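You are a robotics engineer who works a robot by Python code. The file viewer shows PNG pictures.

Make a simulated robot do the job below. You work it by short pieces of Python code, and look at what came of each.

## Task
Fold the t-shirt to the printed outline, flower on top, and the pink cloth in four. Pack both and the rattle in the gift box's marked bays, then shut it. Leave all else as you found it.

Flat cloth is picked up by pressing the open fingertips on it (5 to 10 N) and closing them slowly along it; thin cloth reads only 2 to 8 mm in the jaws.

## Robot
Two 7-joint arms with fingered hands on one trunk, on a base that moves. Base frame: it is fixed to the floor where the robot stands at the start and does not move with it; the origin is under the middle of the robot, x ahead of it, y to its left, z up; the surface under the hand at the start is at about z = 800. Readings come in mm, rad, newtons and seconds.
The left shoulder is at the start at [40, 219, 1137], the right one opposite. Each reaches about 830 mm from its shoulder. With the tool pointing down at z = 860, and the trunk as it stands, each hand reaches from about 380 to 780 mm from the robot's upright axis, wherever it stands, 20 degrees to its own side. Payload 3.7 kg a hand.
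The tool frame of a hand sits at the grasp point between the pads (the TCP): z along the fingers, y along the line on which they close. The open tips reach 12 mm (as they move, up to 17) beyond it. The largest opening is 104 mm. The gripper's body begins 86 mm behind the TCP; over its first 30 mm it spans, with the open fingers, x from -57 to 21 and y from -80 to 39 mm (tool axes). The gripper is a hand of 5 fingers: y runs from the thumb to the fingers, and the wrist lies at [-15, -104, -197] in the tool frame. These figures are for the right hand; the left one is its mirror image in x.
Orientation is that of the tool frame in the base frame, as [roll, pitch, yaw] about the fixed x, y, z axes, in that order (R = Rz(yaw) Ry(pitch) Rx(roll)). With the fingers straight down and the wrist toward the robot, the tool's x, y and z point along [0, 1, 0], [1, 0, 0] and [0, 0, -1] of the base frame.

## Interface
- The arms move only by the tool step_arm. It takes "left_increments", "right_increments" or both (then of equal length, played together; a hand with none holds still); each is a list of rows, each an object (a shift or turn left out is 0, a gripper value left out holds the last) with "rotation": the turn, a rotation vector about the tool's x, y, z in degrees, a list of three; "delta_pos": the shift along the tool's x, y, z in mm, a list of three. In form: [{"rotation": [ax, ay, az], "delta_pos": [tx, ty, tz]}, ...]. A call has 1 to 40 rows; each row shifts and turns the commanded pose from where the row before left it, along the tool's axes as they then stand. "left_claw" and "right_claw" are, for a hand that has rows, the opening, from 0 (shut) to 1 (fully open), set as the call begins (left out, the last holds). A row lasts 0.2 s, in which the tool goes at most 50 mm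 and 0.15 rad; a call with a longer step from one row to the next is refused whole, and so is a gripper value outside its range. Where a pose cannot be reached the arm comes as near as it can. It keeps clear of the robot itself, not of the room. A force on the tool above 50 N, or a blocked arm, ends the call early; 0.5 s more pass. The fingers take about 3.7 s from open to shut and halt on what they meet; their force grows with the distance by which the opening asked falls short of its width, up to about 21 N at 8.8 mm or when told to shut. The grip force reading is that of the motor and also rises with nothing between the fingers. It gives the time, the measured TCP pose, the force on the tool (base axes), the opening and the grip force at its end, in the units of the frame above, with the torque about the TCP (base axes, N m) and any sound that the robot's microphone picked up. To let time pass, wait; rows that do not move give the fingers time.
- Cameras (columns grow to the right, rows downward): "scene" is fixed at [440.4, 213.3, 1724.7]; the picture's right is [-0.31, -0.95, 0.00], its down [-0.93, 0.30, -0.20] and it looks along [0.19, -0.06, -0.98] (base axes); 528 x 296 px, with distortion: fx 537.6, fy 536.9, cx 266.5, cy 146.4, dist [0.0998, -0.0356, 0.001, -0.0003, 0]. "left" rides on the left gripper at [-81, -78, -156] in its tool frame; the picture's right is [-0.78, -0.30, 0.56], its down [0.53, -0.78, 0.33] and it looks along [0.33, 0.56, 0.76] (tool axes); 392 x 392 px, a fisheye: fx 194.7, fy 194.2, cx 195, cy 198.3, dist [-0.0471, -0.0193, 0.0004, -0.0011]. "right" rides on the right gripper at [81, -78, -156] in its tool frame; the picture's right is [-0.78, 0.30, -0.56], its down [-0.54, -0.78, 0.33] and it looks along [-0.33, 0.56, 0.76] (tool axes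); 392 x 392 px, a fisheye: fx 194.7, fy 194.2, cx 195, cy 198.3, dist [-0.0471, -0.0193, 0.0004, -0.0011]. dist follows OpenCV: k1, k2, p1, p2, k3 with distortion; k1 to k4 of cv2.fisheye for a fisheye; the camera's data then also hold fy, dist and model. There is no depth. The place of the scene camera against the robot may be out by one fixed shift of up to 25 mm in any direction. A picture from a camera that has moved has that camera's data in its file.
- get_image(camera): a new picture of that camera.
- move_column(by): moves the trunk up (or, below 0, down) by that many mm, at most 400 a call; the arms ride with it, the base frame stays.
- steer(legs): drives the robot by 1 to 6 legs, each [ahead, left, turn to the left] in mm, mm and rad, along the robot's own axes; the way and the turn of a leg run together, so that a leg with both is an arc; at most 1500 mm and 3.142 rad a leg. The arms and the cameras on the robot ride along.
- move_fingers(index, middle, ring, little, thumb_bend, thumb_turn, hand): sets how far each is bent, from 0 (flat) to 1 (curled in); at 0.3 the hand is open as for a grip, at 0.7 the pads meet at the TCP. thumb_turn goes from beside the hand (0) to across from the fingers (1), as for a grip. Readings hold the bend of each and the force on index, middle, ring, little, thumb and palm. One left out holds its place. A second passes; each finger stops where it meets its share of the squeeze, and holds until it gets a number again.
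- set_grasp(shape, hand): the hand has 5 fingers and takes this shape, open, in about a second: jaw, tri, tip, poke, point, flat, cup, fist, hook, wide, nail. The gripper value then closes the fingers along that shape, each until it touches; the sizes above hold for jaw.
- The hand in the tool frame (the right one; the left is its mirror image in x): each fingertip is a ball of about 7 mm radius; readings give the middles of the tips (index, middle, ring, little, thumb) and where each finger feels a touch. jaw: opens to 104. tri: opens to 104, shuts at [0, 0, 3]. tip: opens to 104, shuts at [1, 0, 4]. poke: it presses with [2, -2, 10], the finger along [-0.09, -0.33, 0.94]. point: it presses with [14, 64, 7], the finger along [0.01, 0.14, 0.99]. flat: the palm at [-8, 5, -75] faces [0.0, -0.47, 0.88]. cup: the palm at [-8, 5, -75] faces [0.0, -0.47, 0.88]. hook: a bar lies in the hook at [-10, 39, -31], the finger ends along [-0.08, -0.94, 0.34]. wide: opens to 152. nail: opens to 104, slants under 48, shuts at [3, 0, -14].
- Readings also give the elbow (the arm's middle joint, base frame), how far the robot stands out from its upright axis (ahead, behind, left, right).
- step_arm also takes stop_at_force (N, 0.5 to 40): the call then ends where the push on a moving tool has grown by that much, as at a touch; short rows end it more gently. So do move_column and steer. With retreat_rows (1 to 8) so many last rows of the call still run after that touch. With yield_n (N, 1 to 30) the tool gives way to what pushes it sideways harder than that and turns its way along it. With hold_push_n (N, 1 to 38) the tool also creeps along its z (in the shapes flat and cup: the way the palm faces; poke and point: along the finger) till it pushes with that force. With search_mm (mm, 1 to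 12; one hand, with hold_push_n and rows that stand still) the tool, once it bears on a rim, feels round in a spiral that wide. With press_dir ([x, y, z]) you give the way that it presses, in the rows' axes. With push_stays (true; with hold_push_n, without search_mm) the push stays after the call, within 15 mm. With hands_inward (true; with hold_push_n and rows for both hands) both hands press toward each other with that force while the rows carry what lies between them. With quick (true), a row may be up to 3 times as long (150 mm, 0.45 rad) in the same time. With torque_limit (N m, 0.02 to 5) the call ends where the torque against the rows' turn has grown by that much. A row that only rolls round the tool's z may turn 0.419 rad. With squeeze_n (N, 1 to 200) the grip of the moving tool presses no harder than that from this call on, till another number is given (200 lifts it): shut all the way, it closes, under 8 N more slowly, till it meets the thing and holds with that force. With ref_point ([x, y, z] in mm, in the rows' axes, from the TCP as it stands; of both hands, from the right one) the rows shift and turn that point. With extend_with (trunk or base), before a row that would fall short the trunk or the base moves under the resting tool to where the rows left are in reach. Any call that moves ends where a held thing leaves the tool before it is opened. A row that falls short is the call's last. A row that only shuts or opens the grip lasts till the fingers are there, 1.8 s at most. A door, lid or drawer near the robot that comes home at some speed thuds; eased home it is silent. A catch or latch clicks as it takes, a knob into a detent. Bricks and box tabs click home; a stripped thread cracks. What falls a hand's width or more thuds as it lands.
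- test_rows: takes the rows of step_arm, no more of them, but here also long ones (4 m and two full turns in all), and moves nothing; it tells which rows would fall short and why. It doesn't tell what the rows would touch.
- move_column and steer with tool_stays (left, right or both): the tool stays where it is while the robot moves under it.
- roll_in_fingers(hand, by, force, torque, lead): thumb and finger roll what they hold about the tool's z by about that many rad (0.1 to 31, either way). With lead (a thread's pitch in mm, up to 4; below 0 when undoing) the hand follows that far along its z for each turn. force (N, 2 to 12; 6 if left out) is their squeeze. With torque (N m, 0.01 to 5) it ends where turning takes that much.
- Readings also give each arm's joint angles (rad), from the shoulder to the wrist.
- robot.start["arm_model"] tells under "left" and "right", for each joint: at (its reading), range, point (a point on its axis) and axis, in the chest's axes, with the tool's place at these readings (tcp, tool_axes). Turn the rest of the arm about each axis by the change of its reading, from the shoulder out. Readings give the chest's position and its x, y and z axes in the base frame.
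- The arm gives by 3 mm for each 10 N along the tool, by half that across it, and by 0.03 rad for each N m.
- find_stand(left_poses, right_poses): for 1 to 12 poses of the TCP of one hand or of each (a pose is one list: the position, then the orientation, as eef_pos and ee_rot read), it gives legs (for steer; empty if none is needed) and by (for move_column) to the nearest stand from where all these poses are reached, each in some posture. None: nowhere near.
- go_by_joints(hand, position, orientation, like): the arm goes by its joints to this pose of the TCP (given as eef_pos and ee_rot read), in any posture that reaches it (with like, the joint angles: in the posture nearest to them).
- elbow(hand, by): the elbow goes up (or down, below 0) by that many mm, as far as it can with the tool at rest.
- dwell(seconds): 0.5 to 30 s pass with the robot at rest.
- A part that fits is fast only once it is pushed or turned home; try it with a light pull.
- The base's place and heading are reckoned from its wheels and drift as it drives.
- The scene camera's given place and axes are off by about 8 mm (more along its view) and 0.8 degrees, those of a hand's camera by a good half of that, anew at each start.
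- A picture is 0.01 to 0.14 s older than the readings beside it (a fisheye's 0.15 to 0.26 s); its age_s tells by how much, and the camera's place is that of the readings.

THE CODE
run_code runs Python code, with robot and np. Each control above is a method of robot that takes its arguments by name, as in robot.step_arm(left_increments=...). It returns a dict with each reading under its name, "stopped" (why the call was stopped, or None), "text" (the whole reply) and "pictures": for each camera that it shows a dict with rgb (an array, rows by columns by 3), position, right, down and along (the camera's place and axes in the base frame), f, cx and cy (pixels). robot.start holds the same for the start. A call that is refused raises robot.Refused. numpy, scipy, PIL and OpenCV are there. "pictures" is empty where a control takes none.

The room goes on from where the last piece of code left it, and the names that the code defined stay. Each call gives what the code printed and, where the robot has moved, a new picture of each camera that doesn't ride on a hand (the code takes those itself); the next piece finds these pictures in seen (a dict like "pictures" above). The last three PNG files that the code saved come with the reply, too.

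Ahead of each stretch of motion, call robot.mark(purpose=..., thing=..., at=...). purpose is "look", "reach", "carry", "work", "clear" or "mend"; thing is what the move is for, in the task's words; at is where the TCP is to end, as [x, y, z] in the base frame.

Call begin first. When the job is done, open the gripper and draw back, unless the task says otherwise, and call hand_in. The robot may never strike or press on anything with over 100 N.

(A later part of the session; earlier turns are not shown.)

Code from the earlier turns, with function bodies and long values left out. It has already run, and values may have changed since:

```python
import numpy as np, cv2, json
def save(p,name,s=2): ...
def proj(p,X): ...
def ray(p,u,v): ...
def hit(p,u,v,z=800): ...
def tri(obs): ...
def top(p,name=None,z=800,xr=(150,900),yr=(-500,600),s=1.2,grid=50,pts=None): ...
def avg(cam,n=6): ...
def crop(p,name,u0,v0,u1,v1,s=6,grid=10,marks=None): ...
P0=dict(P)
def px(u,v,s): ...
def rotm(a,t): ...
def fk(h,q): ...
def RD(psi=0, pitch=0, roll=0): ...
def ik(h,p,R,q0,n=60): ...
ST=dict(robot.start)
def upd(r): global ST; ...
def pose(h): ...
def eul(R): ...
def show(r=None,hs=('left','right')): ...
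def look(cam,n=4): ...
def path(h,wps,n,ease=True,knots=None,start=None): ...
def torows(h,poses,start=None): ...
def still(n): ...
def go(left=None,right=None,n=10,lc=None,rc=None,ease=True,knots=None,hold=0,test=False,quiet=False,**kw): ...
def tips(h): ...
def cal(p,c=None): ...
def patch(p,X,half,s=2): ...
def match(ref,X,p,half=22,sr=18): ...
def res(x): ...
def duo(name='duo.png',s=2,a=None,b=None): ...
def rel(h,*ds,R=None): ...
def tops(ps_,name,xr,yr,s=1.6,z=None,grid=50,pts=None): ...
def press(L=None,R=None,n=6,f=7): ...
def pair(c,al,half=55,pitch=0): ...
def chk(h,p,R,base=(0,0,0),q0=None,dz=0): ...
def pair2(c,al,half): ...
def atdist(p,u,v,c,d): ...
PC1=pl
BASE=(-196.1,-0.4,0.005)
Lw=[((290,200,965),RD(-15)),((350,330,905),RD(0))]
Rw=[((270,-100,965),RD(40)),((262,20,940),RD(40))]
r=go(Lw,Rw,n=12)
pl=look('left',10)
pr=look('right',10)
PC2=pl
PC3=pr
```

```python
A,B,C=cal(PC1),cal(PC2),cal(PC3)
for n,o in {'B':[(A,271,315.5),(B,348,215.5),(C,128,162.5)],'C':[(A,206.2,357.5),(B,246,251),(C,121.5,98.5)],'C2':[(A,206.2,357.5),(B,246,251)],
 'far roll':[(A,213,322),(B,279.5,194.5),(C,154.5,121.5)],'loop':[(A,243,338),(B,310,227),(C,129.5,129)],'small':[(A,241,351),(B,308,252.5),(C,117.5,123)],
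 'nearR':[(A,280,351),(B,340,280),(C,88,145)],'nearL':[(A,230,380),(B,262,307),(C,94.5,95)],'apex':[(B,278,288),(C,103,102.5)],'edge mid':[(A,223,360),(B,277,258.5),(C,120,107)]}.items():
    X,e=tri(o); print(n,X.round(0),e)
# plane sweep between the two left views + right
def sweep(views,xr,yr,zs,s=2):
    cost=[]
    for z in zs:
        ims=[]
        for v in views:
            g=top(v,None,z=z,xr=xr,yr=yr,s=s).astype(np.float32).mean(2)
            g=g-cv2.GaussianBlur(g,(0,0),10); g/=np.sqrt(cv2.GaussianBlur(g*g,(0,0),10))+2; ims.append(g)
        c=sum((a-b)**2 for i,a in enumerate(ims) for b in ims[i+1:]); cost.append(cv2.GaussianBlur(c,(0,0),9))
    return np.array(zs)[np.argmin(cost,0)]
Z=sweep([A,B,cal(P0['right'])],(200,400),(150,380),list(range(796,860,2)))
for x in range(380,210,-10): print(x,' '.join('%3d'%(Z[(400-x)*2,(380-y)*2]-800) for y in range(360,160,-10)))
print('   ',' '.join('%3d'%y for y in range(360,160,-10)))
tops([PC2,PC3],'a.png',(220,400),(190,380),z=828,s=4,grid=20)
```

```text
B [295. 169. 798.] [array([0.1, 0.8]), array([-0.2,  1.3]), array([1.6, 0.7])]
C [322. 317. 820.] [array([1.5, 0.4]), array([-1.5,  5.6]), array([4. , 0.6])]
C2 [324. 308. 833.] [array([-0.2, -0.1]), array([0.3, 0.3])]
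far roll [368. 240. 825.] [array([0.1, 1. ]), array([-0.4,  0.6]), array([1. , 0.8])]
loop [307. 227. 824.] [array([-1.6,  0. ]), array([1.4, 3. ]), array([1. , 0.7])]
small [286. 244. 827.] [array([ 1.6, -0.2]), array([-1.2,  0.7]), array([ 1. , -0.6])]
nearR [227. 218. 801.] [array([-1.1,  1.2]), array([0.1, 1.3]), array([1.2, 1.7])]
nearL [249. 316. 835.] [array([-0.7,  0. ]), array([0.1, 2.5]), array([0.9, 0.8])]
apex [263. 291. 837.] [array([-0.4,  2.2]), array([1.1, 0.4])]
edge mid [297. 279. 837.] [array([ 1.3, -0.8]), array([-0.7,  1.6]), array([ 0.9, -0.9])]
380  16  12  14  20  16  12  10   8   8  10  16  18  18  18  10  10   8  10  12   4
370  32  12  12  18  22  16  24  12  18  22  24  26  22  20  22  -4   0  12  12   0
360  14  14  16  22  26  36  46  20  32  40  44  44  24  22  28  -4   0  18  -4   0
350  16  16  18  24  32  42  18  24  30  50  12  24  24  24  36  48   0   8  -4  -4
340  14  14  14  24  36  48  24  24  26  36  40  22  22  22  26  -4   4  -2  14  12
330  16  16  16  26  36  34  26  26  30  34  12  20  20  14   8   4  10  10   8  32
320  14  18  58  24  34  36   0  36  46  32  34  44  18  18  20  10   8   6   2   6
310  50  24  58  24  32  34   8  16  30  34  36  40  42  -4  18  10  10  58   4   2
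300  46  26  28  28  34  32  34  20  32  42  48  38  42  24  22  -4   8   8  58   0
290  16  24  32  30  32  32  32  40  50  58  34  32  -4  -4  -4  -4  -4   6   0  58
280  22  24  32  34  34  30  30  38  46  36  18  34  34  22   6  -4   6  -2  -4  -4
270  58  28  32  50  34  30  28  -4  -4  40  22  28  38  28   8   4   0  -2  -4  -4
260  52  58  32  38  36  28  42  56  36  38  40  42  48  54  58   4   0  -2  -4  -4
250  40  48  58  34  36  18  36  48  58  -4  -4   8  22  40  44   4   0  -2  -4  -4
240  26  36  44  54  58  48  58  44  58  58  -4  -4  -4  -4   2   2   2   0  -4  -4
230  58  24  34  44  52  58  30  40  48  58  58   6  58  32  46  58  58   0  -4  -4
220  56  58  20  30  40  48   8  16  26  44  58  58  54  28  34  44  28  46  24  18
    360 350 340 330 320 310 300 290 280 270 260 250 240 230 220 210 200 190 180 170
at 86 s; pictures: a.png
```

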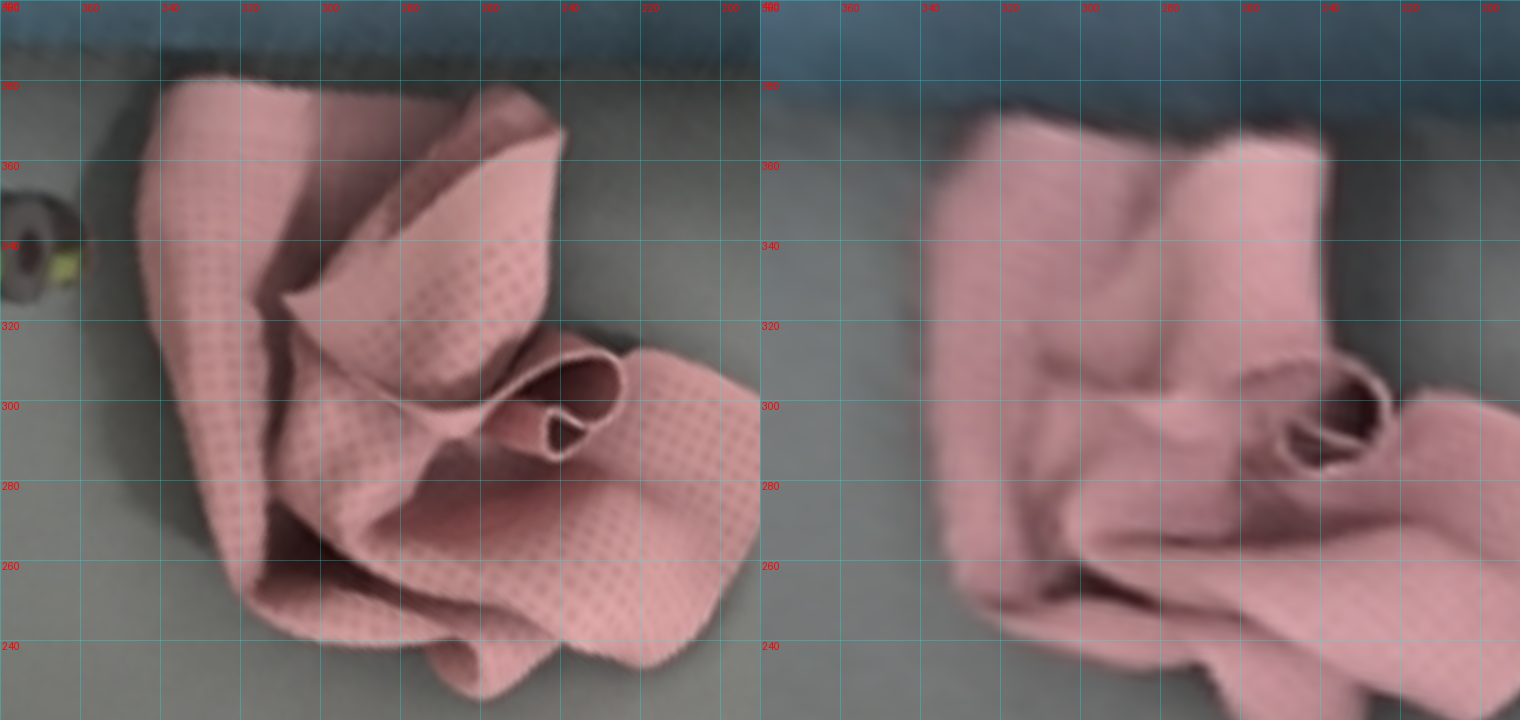

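```python
Bc=np.array([293,170,0.]); e1=np.array([0.39,0.92,0]); e2=np.array([-0.9,0.43,0])
g=Bc+e1*14+e2*14
Lw=[((425,290,965),RD(0))]; Rw=[((270,110,915),RD(15)),(g+[0,0,860],RD(-10))]
t=go(Lw,Rw+[(g+[0,0,808],RD(-10))],n=12,test=True)
robot.mark(purpose='reach',thing='pink cloth',at=[float(g[0]),float(g[1]),808])
r=go(Lw,Rw,n=11,rc=0.24)
pl=look('left',4); pr=look('right',6); duo(); tops([pr],'a.png',(220,360),(120,280),z=797,s=6,grid=10,pts=tips('right'))
print(tips('right').round(0))
```

```text
TEST every row is in reach
left fingertips at the last pose, as now bent (base frame): [[456.0, 284.0, 961.0], [456.0, 300.0, 961.0], [456.0, 317.0, 965.0], [459.0, 332.0, 977.0], [393.0, 290.0, 962.0]]
right fingertips at the last pose, as now bent (base frame): [[316.0, 189.0, 804.0], [313.0, 173.0, 804.0], [310.0, 156.0, 808.0], [311.0, 140.0, 820.0], [253.0, 194.0, 805.0]]
t 88.8 stopped None
  left [424.6 290.  965.6] psi 0 z [-0. -0. -1.] F [-0.2, 0.2, -0.2] w 47.3 gf 0.1 ff [0.0, 0.0, 0.0, 0.0, 0.1, 0.0] 
      q [1.66, 0.867, -1.611, 1.461, 1.232, -1.079, 0.684] elb [63.2, 449.0, 1155.0]
  right [284.9 188.6 860.4] psi -10 z [-0.01  0.   -1.  ] F [0.0, 0.1, 0.0] w 24.1 gf 0.0 ff [0.0, 0.1, 0.1, 0.0, 0.0, 0.1] 
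      q [1.311, -0.318, -1.527, 1.161, 0.653, -1.628, 1.625] elb [129.9, -100.0, 1061.0]
  >> ["left joints allow a turn about the tool's z of: [1.396, -1.92]", "right joints allow a turn about the tool's z of: [0.175, -2.269]"]
[[305. 191. 856.]
 [301. 175. 857.]
 [300. 158. 860.]
 [299. 143. 872.]
 [265. 192. 858.]]
at 89 s; pictures: scene, duo.png, a.png
```

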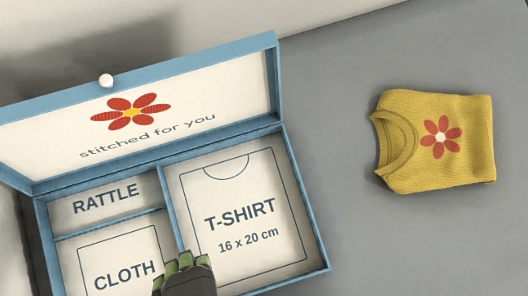

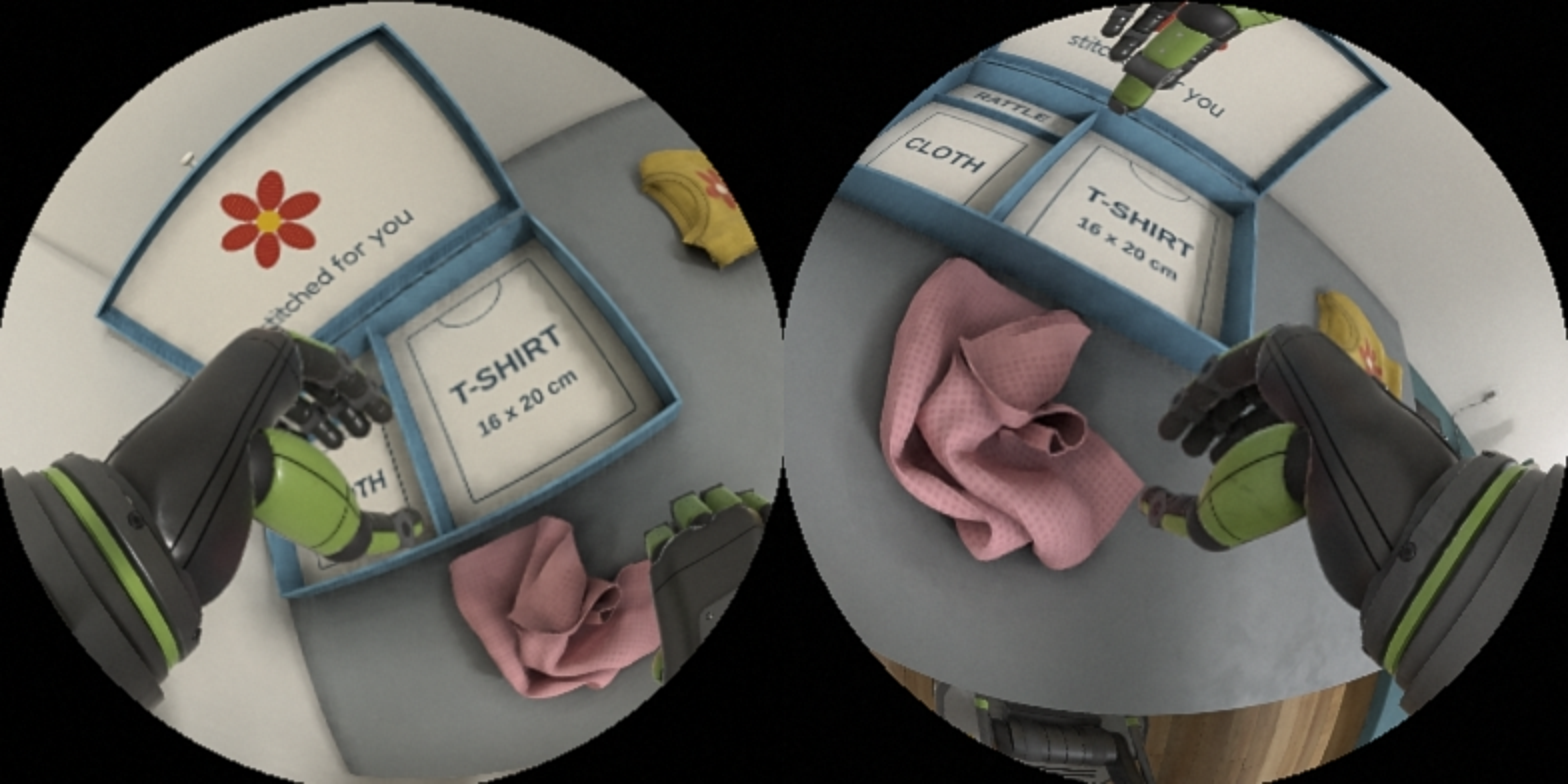

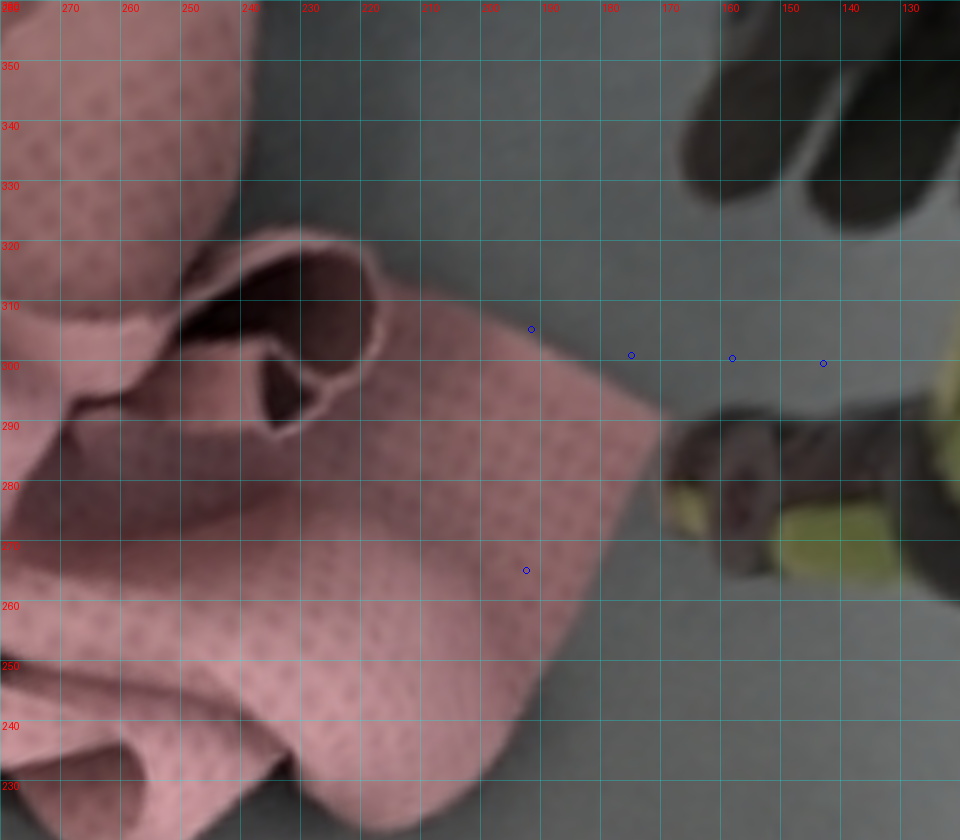

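```python
robot.mark(purpose='reach',thing='pink cloth',at=[286,190,808])
r=go(None,[((286,190,813),RD(-10))],n=4,quiet=True)
r=go(None,[],n=4,hold_push_n=7)
robot.mark(purpose='work',thing='pink cloth',at=[286,190,808])
r=go(None,rel('right',(2,0,0)),n=5,ease=False,hold=2,rc=0,hold_push_n=7)
pr=look('right',3); crop(pr,'a.png',110,170,250,300,s=7)
```

```text
>> ["right joints allow a turn about the tool's z of: [0.0, -2.094]"]
t 91.4 stopped None
  right [286.1 190.6 808.4] psi -10 z [-0.  0. -1.] F [-0.7, -0.1, 6.2] w 25.5 gf 0.2 ff [0.1, 0.0, 0.0, 0.0, 0.0, 0.1] 
      q [1.216, -0.337, -1.587, 1.075, 0.583, -1.534, 1.637] elb [119.1, -95.0, 1034.1]
  >> ["right joints allow a turn about the tool's z of: [0.0, -2.094]"]
t 94.3 stopped None
  right [287.2 191.8 807.6] psi -10 z [ 0. -0. -1.] F [-0.6, 2.0, 6.8] w 0.0 gf 21.7 ff [0.1, 6.5, 0.1, 0.1, 0.0, 0.0] 
      q [1.215, -0.342, -1.588, 1.066, 0.578, -1.527, 1.635] elb [119.1, -93.0, 1034.1]
  >> ["right joints allow a turn about the tool's z of: [0.0, -2.094]"]
at 94 s; pictures: scene, a.png
```

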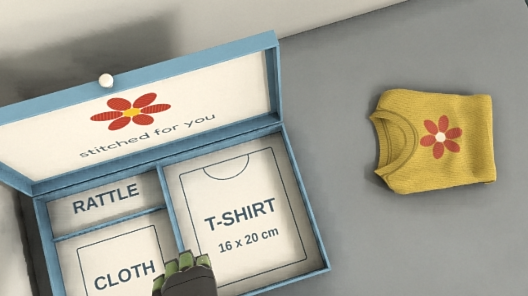

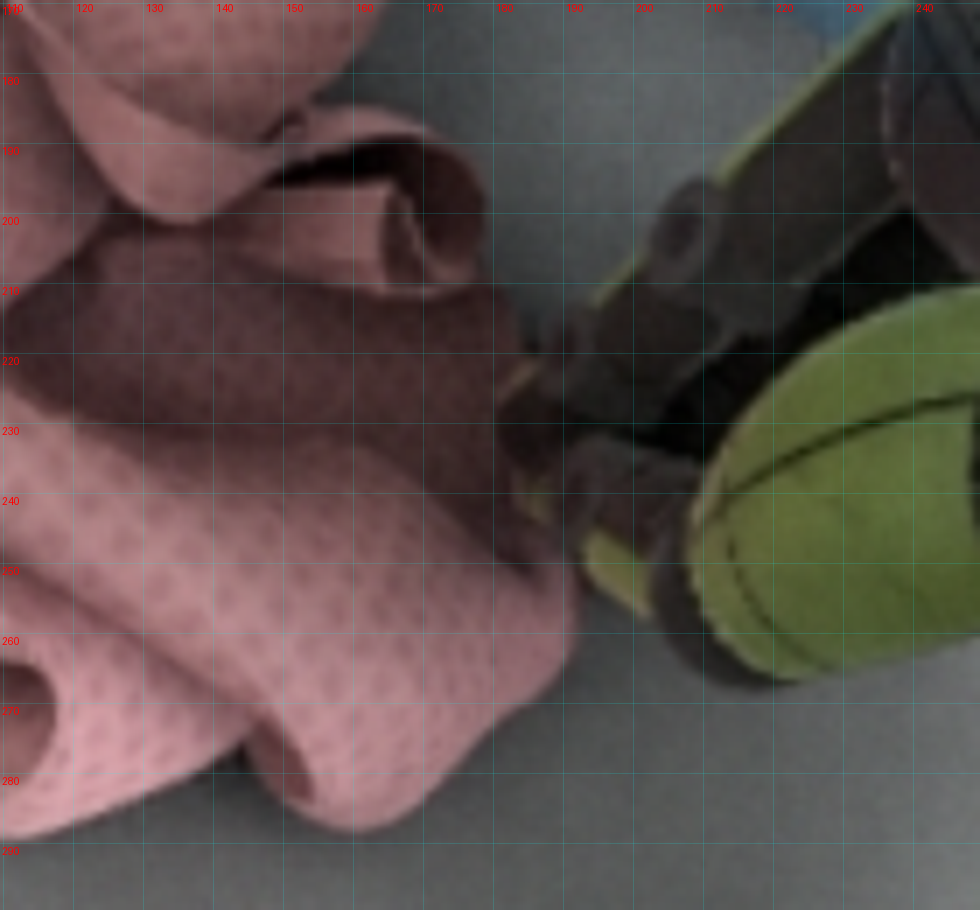

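```python
robot.mark(purpose='work',thing='pink cloth',at=[290,60,1190])
r=go(None,[((287,186,835),RD(-8)),((288,160,900),RD(0))],n=7)
pl=look('left',3); pr=look('right',3); duo()
```

```text
t 96.1 stopped None
  right [288.7 158.3 897.1] psi -0 z [ 0. -0. -1.] F [-0.1, 0.3, -0.2] w 0.0 gf 21.1 ff [0.0, 0.0, 0.0, 0.0, 0.0, 0.0] 
      q [1.408, -0.154, -1.522, 1.389, 0.747, -1.587, 1.522] elb [152.0, -150.1, 1086.9]
  >> ["right joints allow a turn about the tool's z of: [0.524, -2.269]"]
at 96 s; pictures: scene, duo.png
```

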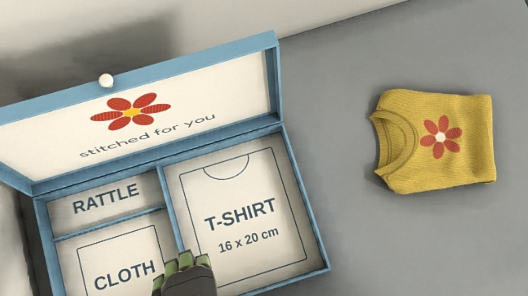

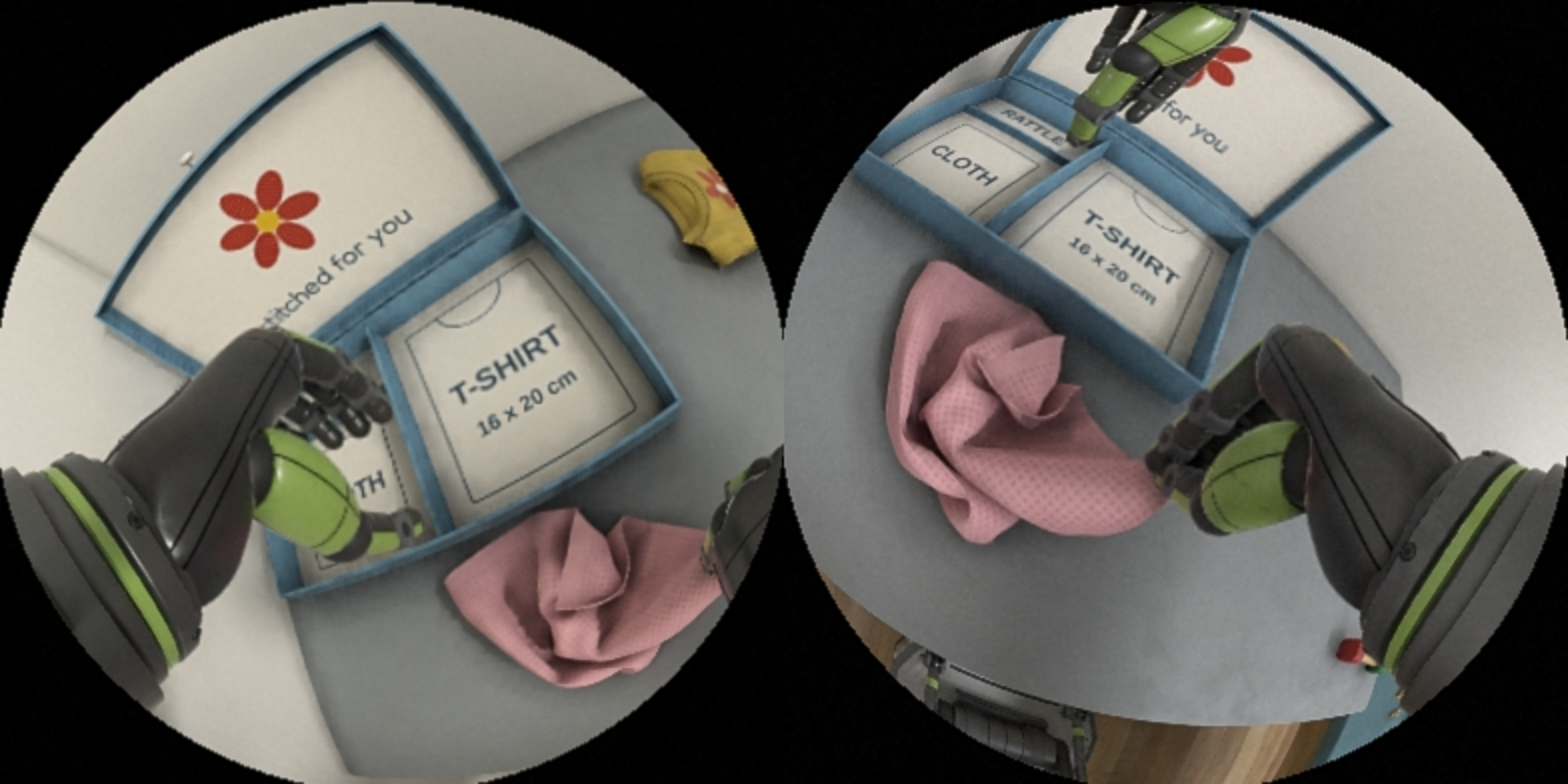

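```python
Rw=[((290,90,1000),RD(8)),((292,10,1135),RD(15,10))]
Lw=[((385,265,975),RD(-15)),((310,225,985),RD(-40))]
t=go(Lw,Rw,n=16,test=True)
if 'every row is in reach' in t['text']:
    r=go(None,Rw[:1],n=7,quiet=True)
    r=go(Lw,Rw[1:],n=11)
    pl=look('left',6); pr=look('right',6); duo()
```

```text
TEST every row is in reach
left fingertips at the last pose, as now bent (base frame): [[330.0, 201.0, 981.0], [341.0, 214.0, 981.0], [352.0, 227.0, 985.0], [364.0, 236.0, 997.0], [285.0, 246.0, 982.0]]
right fingertips at the last pose, as now bent (base frame): [[291.0, 16.0, 1131.0], [297.0, -3.0, 1130.0], [300.0, -17.0, 1133.0], [303.0, -31.0, 1146.0], [289.0, 7.0, 1132.0]]
  >> ["right joints allow a turn about the tool's z of: [1.396, -2.443]"]
t 100.8 stopped None
  left [309.7 225.4 985. ] psi -40 z [ 0. -0. -1.] F [0.3, 0.1, 0.0] w 47.3 gf 0.0 ff [0.0, 0.1, 0.0, 0.0, 0.0, 0.1] 
      q [1.653, 1.073, -1.52, 1.827, 1.602, -1.031, 0.065] elb [12.1, 489.0, 1150.9]
  right [ 292.6   10.4 1135.2] psi 15 z [ 0.16  0.05 -0.99] F [0.1, 0.1, -0.4] w 0.0 gf 21.0 ff [0.1, 0.1, 0.0, 0.0, 0.0, 0.0] 
      q [1.775, 0.361, -1.21, 1.829, 1.103, -1.628, 1.134] elb [141.0, -312.9, 1204.9]
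  >> ["left joints allow a turn about the tool's z of: [2.793, -3.142]", "right joints allow a turn about the tool's z of: [2.094, -2.443]"]
at 102 s; pictures: scene, duo.png
```

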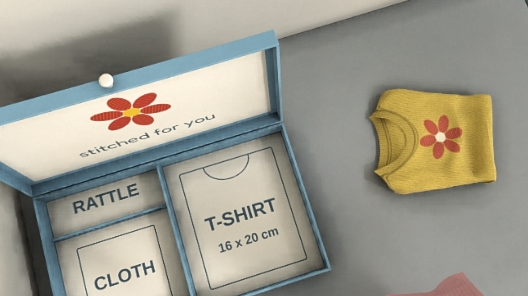

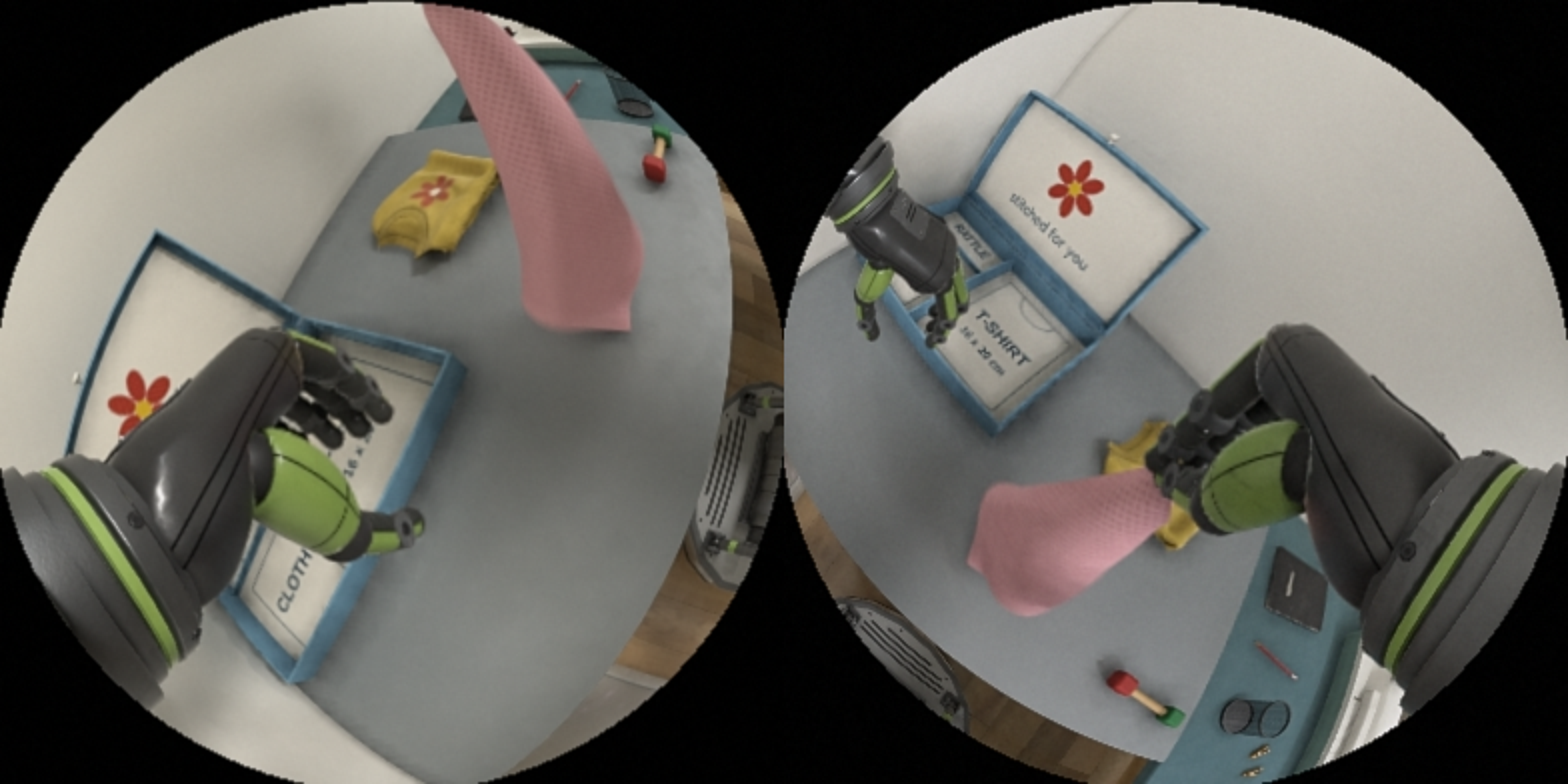

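```python
pl=look('left',4); pr=look('right',4); ps=look('scene',4)
crop(pl,'a.png',200,0,360,190,s=6); crop(pr,'b.png',70,200,230,330,s=7); crop(cal(ps),'c.png',360,230,528,296,s=8,marks=[[350,0,890],[370,0,890],[350,-50,890]])
```

```text
at 103 s; pictures: a.png, b.png, c.png
```

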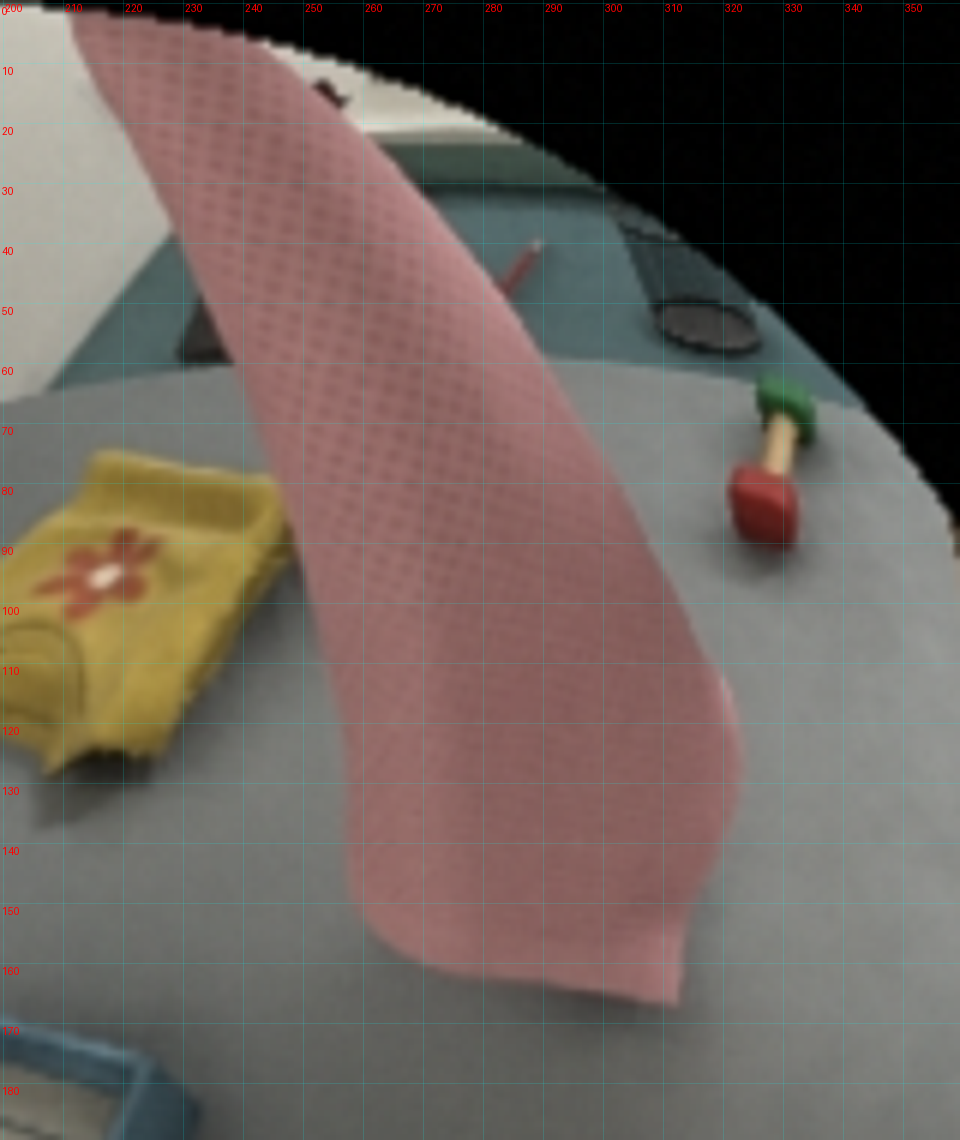

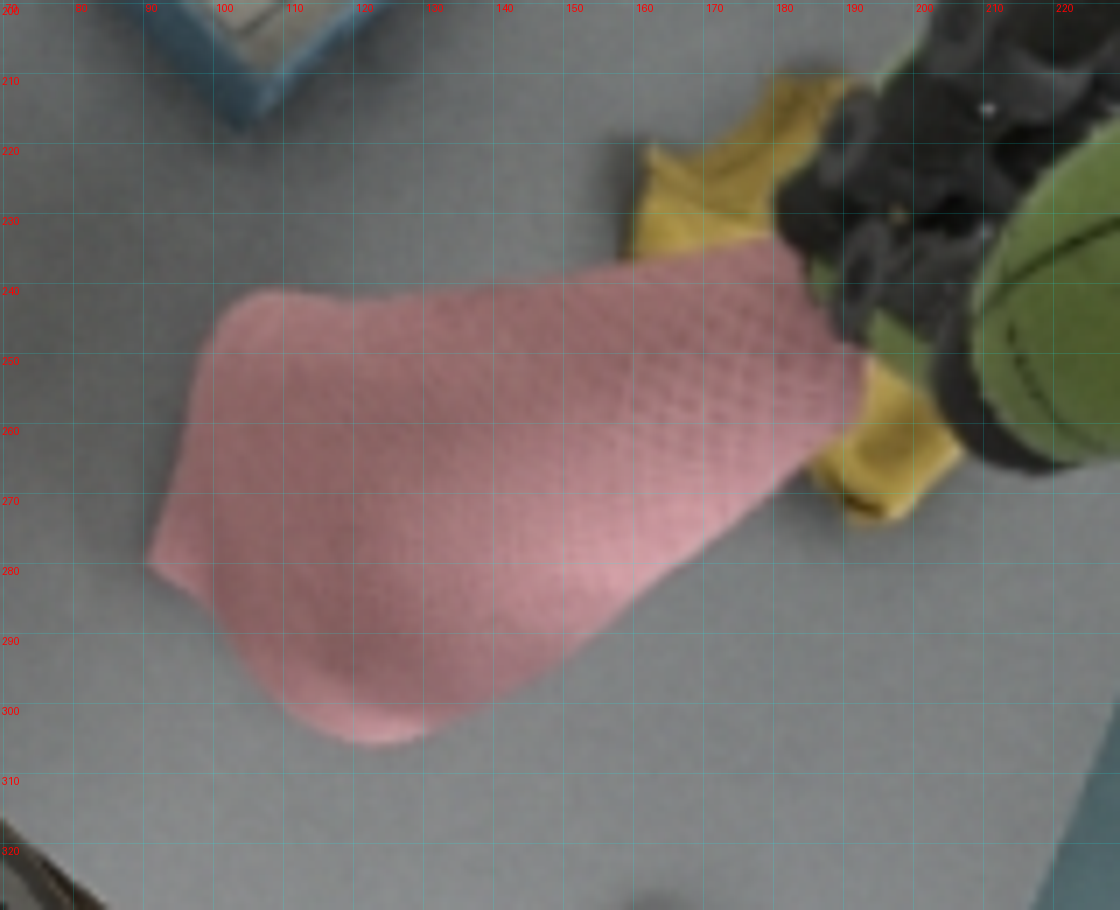

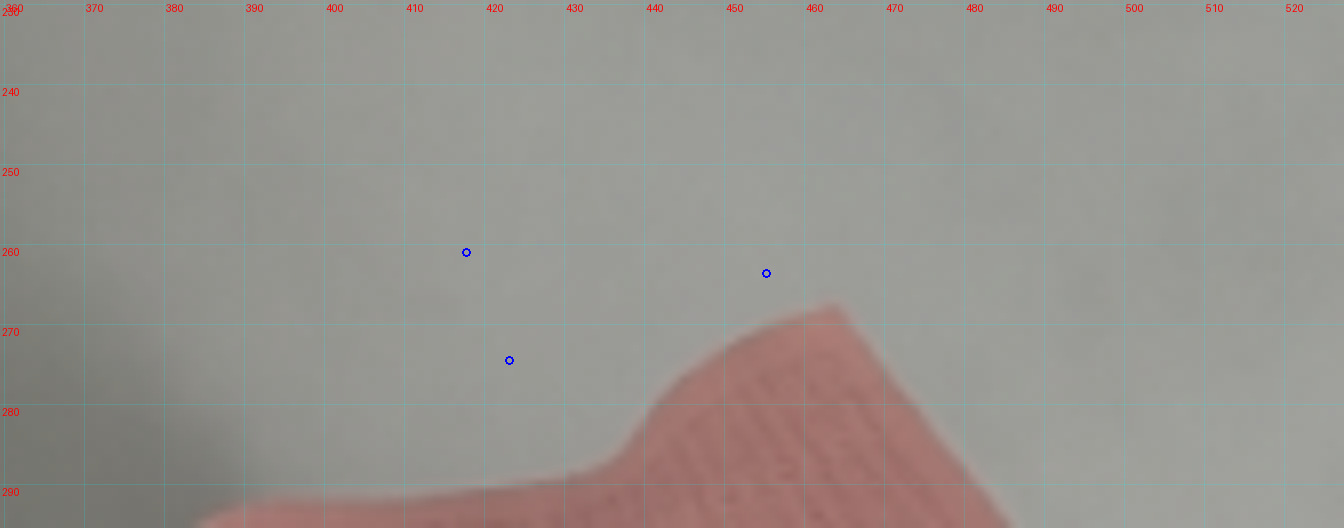

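```python
X,e=tri([(cal(pl),312.5,166.5),(cal(pr),90.5,280)]); print('bottom',X.round(0),e,np.linalg.norm(X-pose('right')[0]))
print('C',atdist(cal(ps),464,267.5,pose('right')[0],245))
Rw=[((312,-20,1150),RD(105,5))]
Lw=[((380,150,960),RD(-75))]
t=go(Lw,Rw,n=16,test=True)
if 'every row is in reach' in t['text']:
    robot.mark(purpose='reach',thing='pink cloth',at=[375,35,915])
    r=go(Lw,Rw,n=16)
    pl=look('left',2)
    pl=look('left',4); pr=look('right',4); ps=look('scene',4); duo(); crop(cal(ps),'c.png',330,200,528,296,s=7)
```

```text
bottom [245.  45. 807.] [array([0.8, 0.3]), array([ 0.4, -0.5])] 333.0709970695228
C [343. -55. 905.]
TEST every row is in reach
left fingertips at the last pose, as now bent (base frame): [[383.0, 119.0, 956.0], [399.0, 123.0, 956.0], [415.0, 127.0, 960.0], [431.0, 128.0, 972.0], [372.0, 181.0, 958.0]]
right fingertips at the last pose, as now bent (base frame): [[305.0, -23.0, 1147.0], [324.0, -17.0, 1146.0], [339.0, -13.0, 1149.0], [352.0, -9.0, 1162.0], [314.0, -25.0, 1148.0]]
t 106.9 stopped None
  left [380.5 150.1 960.4] psi -75 z [-0.  0. -1.] F [0.4, -0.2, 0.0] w 47.3 gf 0.1 ff [0.1, 0.0, 0.0, 0.0, 0.0, 0.1] 
      q [1.524, 0.646, -1.407, 1.23, 1.929, -1.208, -0.787] elb [109.1, 395.0, 1129.0]
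  right [ 311.7  -20.2 1149.7] psi 105 z [-0.02  0.08 -1.  ] F [-0.1, 0.2, -0.3] w 0.0 gf 20.6 ff [0.0, 0.1, 0.0, 0.0, 0.0, 0.0] 
      q [1.663, 0.239, -0.93, 1.009, 1.92, -1.758, -0.864] elb [154.9, -278.1, 1178.9]
  >> ["left joints allow a turn about the tool's z of: [0.873, -3.491]", "right joints allow a turn about the tool's z of: [3.491, -0.524]"]
at 108 s; pictures: scene, duo.png, c.png
```

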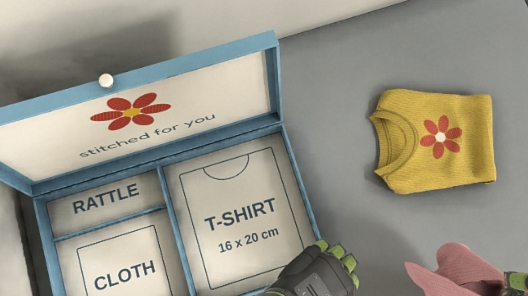

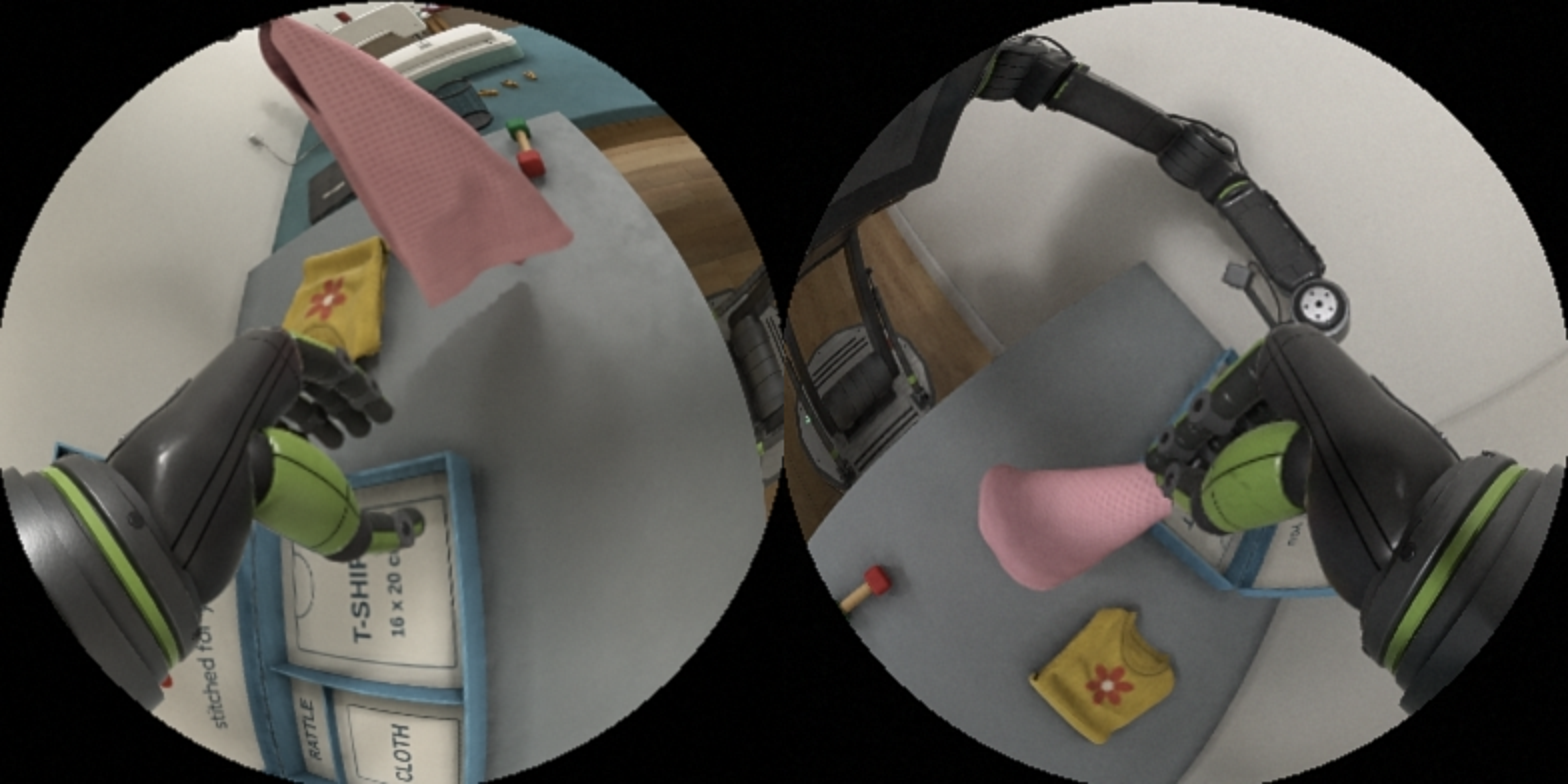

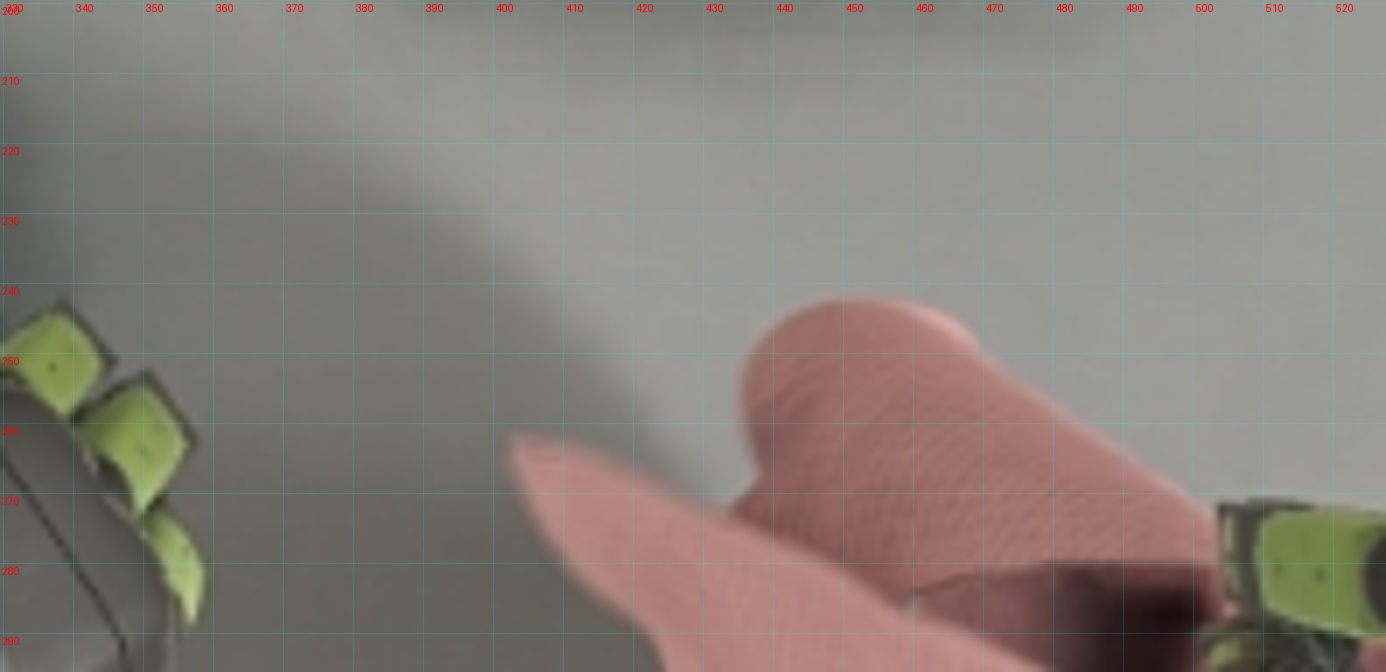

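```python
pl=look('left',4); ps=look('scene',4)
crop(pl,'a.png',150,50,300,170,s=8)
def pinkmask(p):
    a=p['rgb'].astype(float); return (a[...,0]-a[...,1]>25)&(abs(a[...,1]-a[...,2])<18)&(a[...,0]<2.0*a[...,1])
m=pinkmask(pl); vs,us=np.nonzero(m[100:170,190:240]); i=vs.argmax(); print(us[i]+190,vs[i]+100)
Cc,e=tri([(cal(pl),216,153),(cal(ps),402.5,261.7)]); print(Cc.round(0),e,np.linalg.norm(Cc-pose('right')[0]))
```

```text
218 152
[373.  20. 894.] [array([-1.3,  2.3]), array([2.6, 1.6])] 266.3732068362402
at 111 s; pictures: a.png
```

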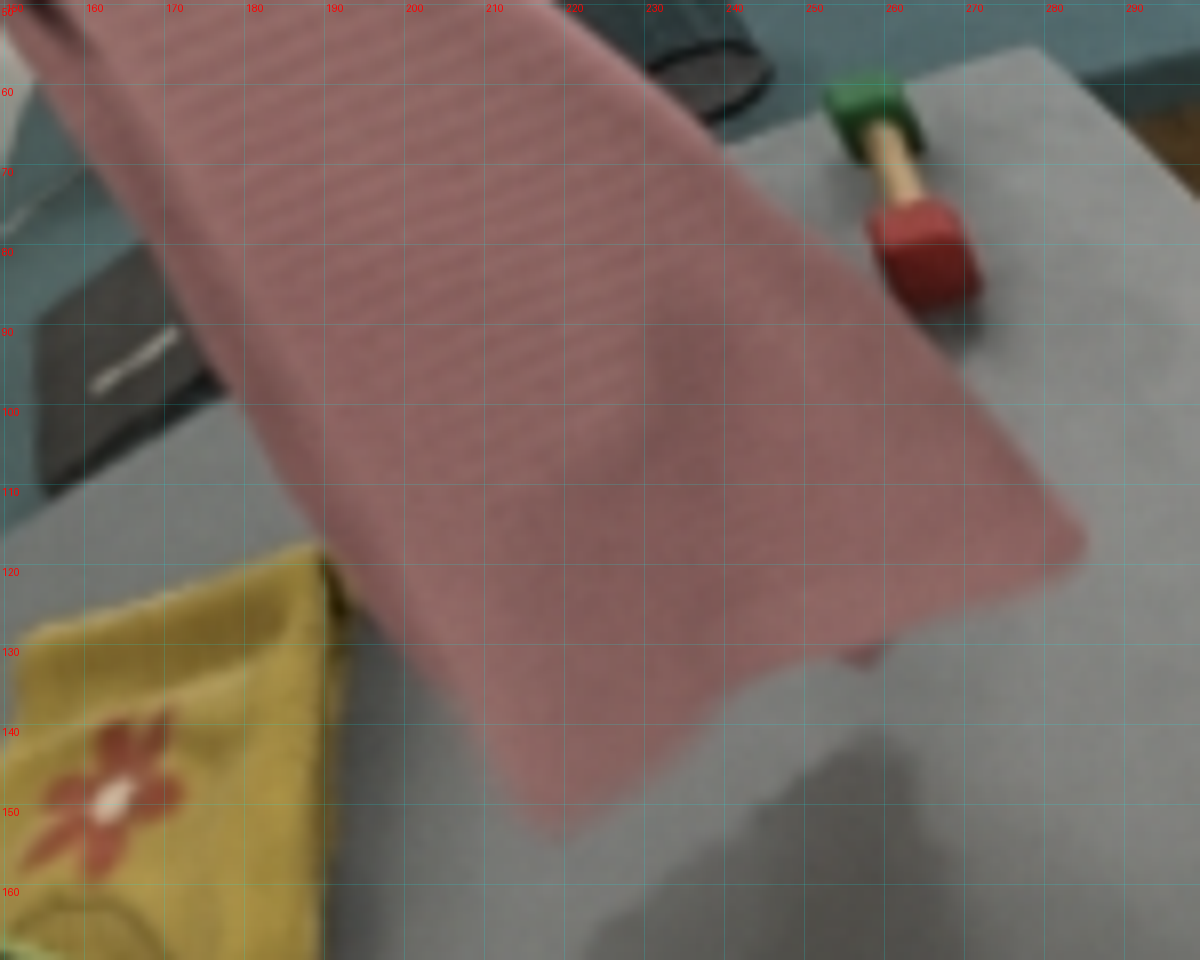

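```python
def tipL(p):
    m=pinkmask(p); vs,us=np.nonzero(m[100:170,190:240]); k=vs>=vs.max()-1; return us[k].mean()+190,vs.max()+100.5
def tipS(p):
    m=pinkmask(p); vs,us=np.nonzero(m[240:285,380:425]); s=us+vs; k=s<=s.min()+1; return us[k].mean()+379.5,vs[k].mean()+239.5
for i in range(5):
    a=look('left',1); b=look('scene',1)
    X,e=tri([(cal(a),*tipL(a)),(cal(b),*tipS(b))]); print(tipL(a),tipS(b),X.round(0),round(np.linalg.norm(X-pose('right')[0])))
Cc=X
# lower edge point and upper edge points, by epipolar search along the scene outline
low=np.array([(402.5,262),(405,270),(411,280),(421,288),(425,295)]); 
for uv in [(230,146),(240,135),(250,131)]:
    best=min(((np.abs(np.array(tri([(cal(a),*uv),(cal(b),*(low[j]*(1-t)+low[j+1]*t))])[1])).sum(),j,t) for j in range(4) for t in np.linspace(0,1,11)))
    _,j,t=best; print('lower edge',uv,tri([(cal(a),*uv),(cal(b),*(low[j]*(1-t)+low[j+1]*t))])[0].round(0),best)
```

```text
(np.float64(215.16666666666666), np.float64(155.5)) (np.float64(397.8333333333333), np.float64(271.8333333333333)) [366.  37. 912.] 250
(np.float64(211.83333333333334), np.float64(154.5)) (np.float64(400.3), np.float64(267.3)) [371.  31. 911.] 251
(np.float64(208.83333333333334), np.float64(153.5)) (np.float64(401.8333333333333), np.float64(264.8333333333333)) [374.  29. 913.] 249
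(np.float64(208.25), np.float64(151.5)) (np.float64(403.8333333333333), np.float64(263.8333333333333)) [374.  26. 914.] 248
(np.float64(209.33333333333334), np.float64(150.5)) (np.float64(404.8333333333333), np.float64(263.8333333333333)) [373.  24. 912.] 249
lower edge (230, 146) [345.  18. 898.] (np.float64(0.5), 2, np.float64(0.30000000000000004))
lower edge (240, 135) [324.  11. 903.] (np.float64(1.3), 3, np.float64(1.0))
lower edge (250, 131) [316.   6. 892.] (np.float64(15.5), 3, np.float64(1.0))
at 114 s; pictures: none, as the robot has not moved
```

```python
Rw=[((258,-22,1150),RD(120,5))]
Cp=np.array([304,37,912.]); fd=np.array([np.cos(np.radians(30)),np.sin(np.radians(30)),0])
RL=RD(-58,0,-45); print(RL.round(2))
gp=Cp-fd*14+[0,0,9]
pre=gp-RL[:,2]*55+fd*20
print(chk('left',gp,RL,BASE,ST['left_joint angles'])); print(chk('left',pre,RL,BASE,ST['left_joint angles'])); print(chk('right',*Rw[0],BASE,ST['right_joint angles']))
t=go([(pre,RL),(gp,RL)],Rw+Rw,n=14,test=True)
```

```text
[[ 0.6   0.53 -0.6 ]
 [ 0.37 -0.85 -0.37]
 [-0.71  0.   -0.71]]
err0/0 mg0.64 q[ 1.1   0.44 -0.97  1.18  1.93 -1.36 -0.19] elb[ 109.  340. 1013.]
err0/0 mg0.47 q[ 1.25  0.34 -0.94  0.84  1.96 -1.53 -0.33] elb[ 135.  312. 1054.]
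err0/0 mg0.25 q[ 1.73  0.31 -1.12  1.14  2.2  -1.75 -1.  ] elb[ 147. -298. 1194.]
TEST every row is in reach
left fingertips at the last pose, as now bent (base frame): [[302.0, 0.0, 922.0], [312.0, 6.0, 911.0], [325.0, 14.0, 901.0], [342.0, 22.0, 899.0], [273.0, 56.0, 919.0]]
right fingertips at the last pose, as now bent (base frame): [[252.0, -26.0, 1147.0], [269.0, -15.0, 1145.0], [282.0, -8.0, 1149.0], [294.0, -1.0, 1162.0], [261.0, -26.0, 1149.0]]
at 116 s; pictures: scene
```

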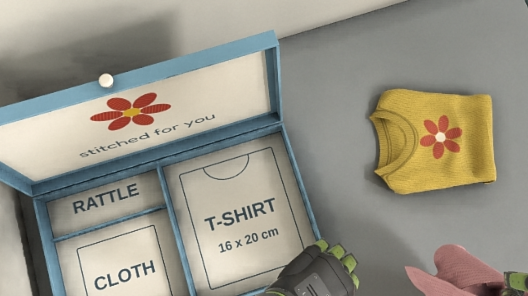

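```python
robot.mark(purpose='reach',thing='pink cloth',at=[float(a) for a in gp])
r=go([(pre,RL)],Rw,n=14)
for i in range(4): a=look('left',1)
pl=look('left',3); pr=look('right',2); duo(); crop(cal(pl),'a.png',130,100,330,300,s=5,marks=[Cp])
```

```text
t 119.2 stopped None
  left [341.9  60.6 960.1] psi -58 z [-0.6  -0.38 -0.7 ] F [0.0, -0.8, -0.5] w 47.3 gf 0.0 ff [0.1, 0.0, 0.0, 0.0, 0.1, 0.0] 
      q [1.398, 0.428, -1.342, 0.885, 2.307, -1.386, -0.391] elb [137.0, 334.0, 1089.1]
  right [ 258.2  -22.2 1150.1] psi 120 z [-0.04  0.08 -1.  ] F [-0.2, 0.1, -0.3] w 0.0 gf 21.8 ff [0.0, 0.0, 0.0, 0.1, 0.1, 0.1] 
      q [1.634, 0.26, -0.908, 1.161, 2.044, -1.85, -0.916] elb [154.9, -285.2, 1168.2]
  >> ["left joints allow a turn about the tool's z of: [0.349, -2.094]", "right joints allow a turn about the tool's z of: [3.84, -0.524]"]
at 120 s; pictures: scene, duo.png, a.png
```

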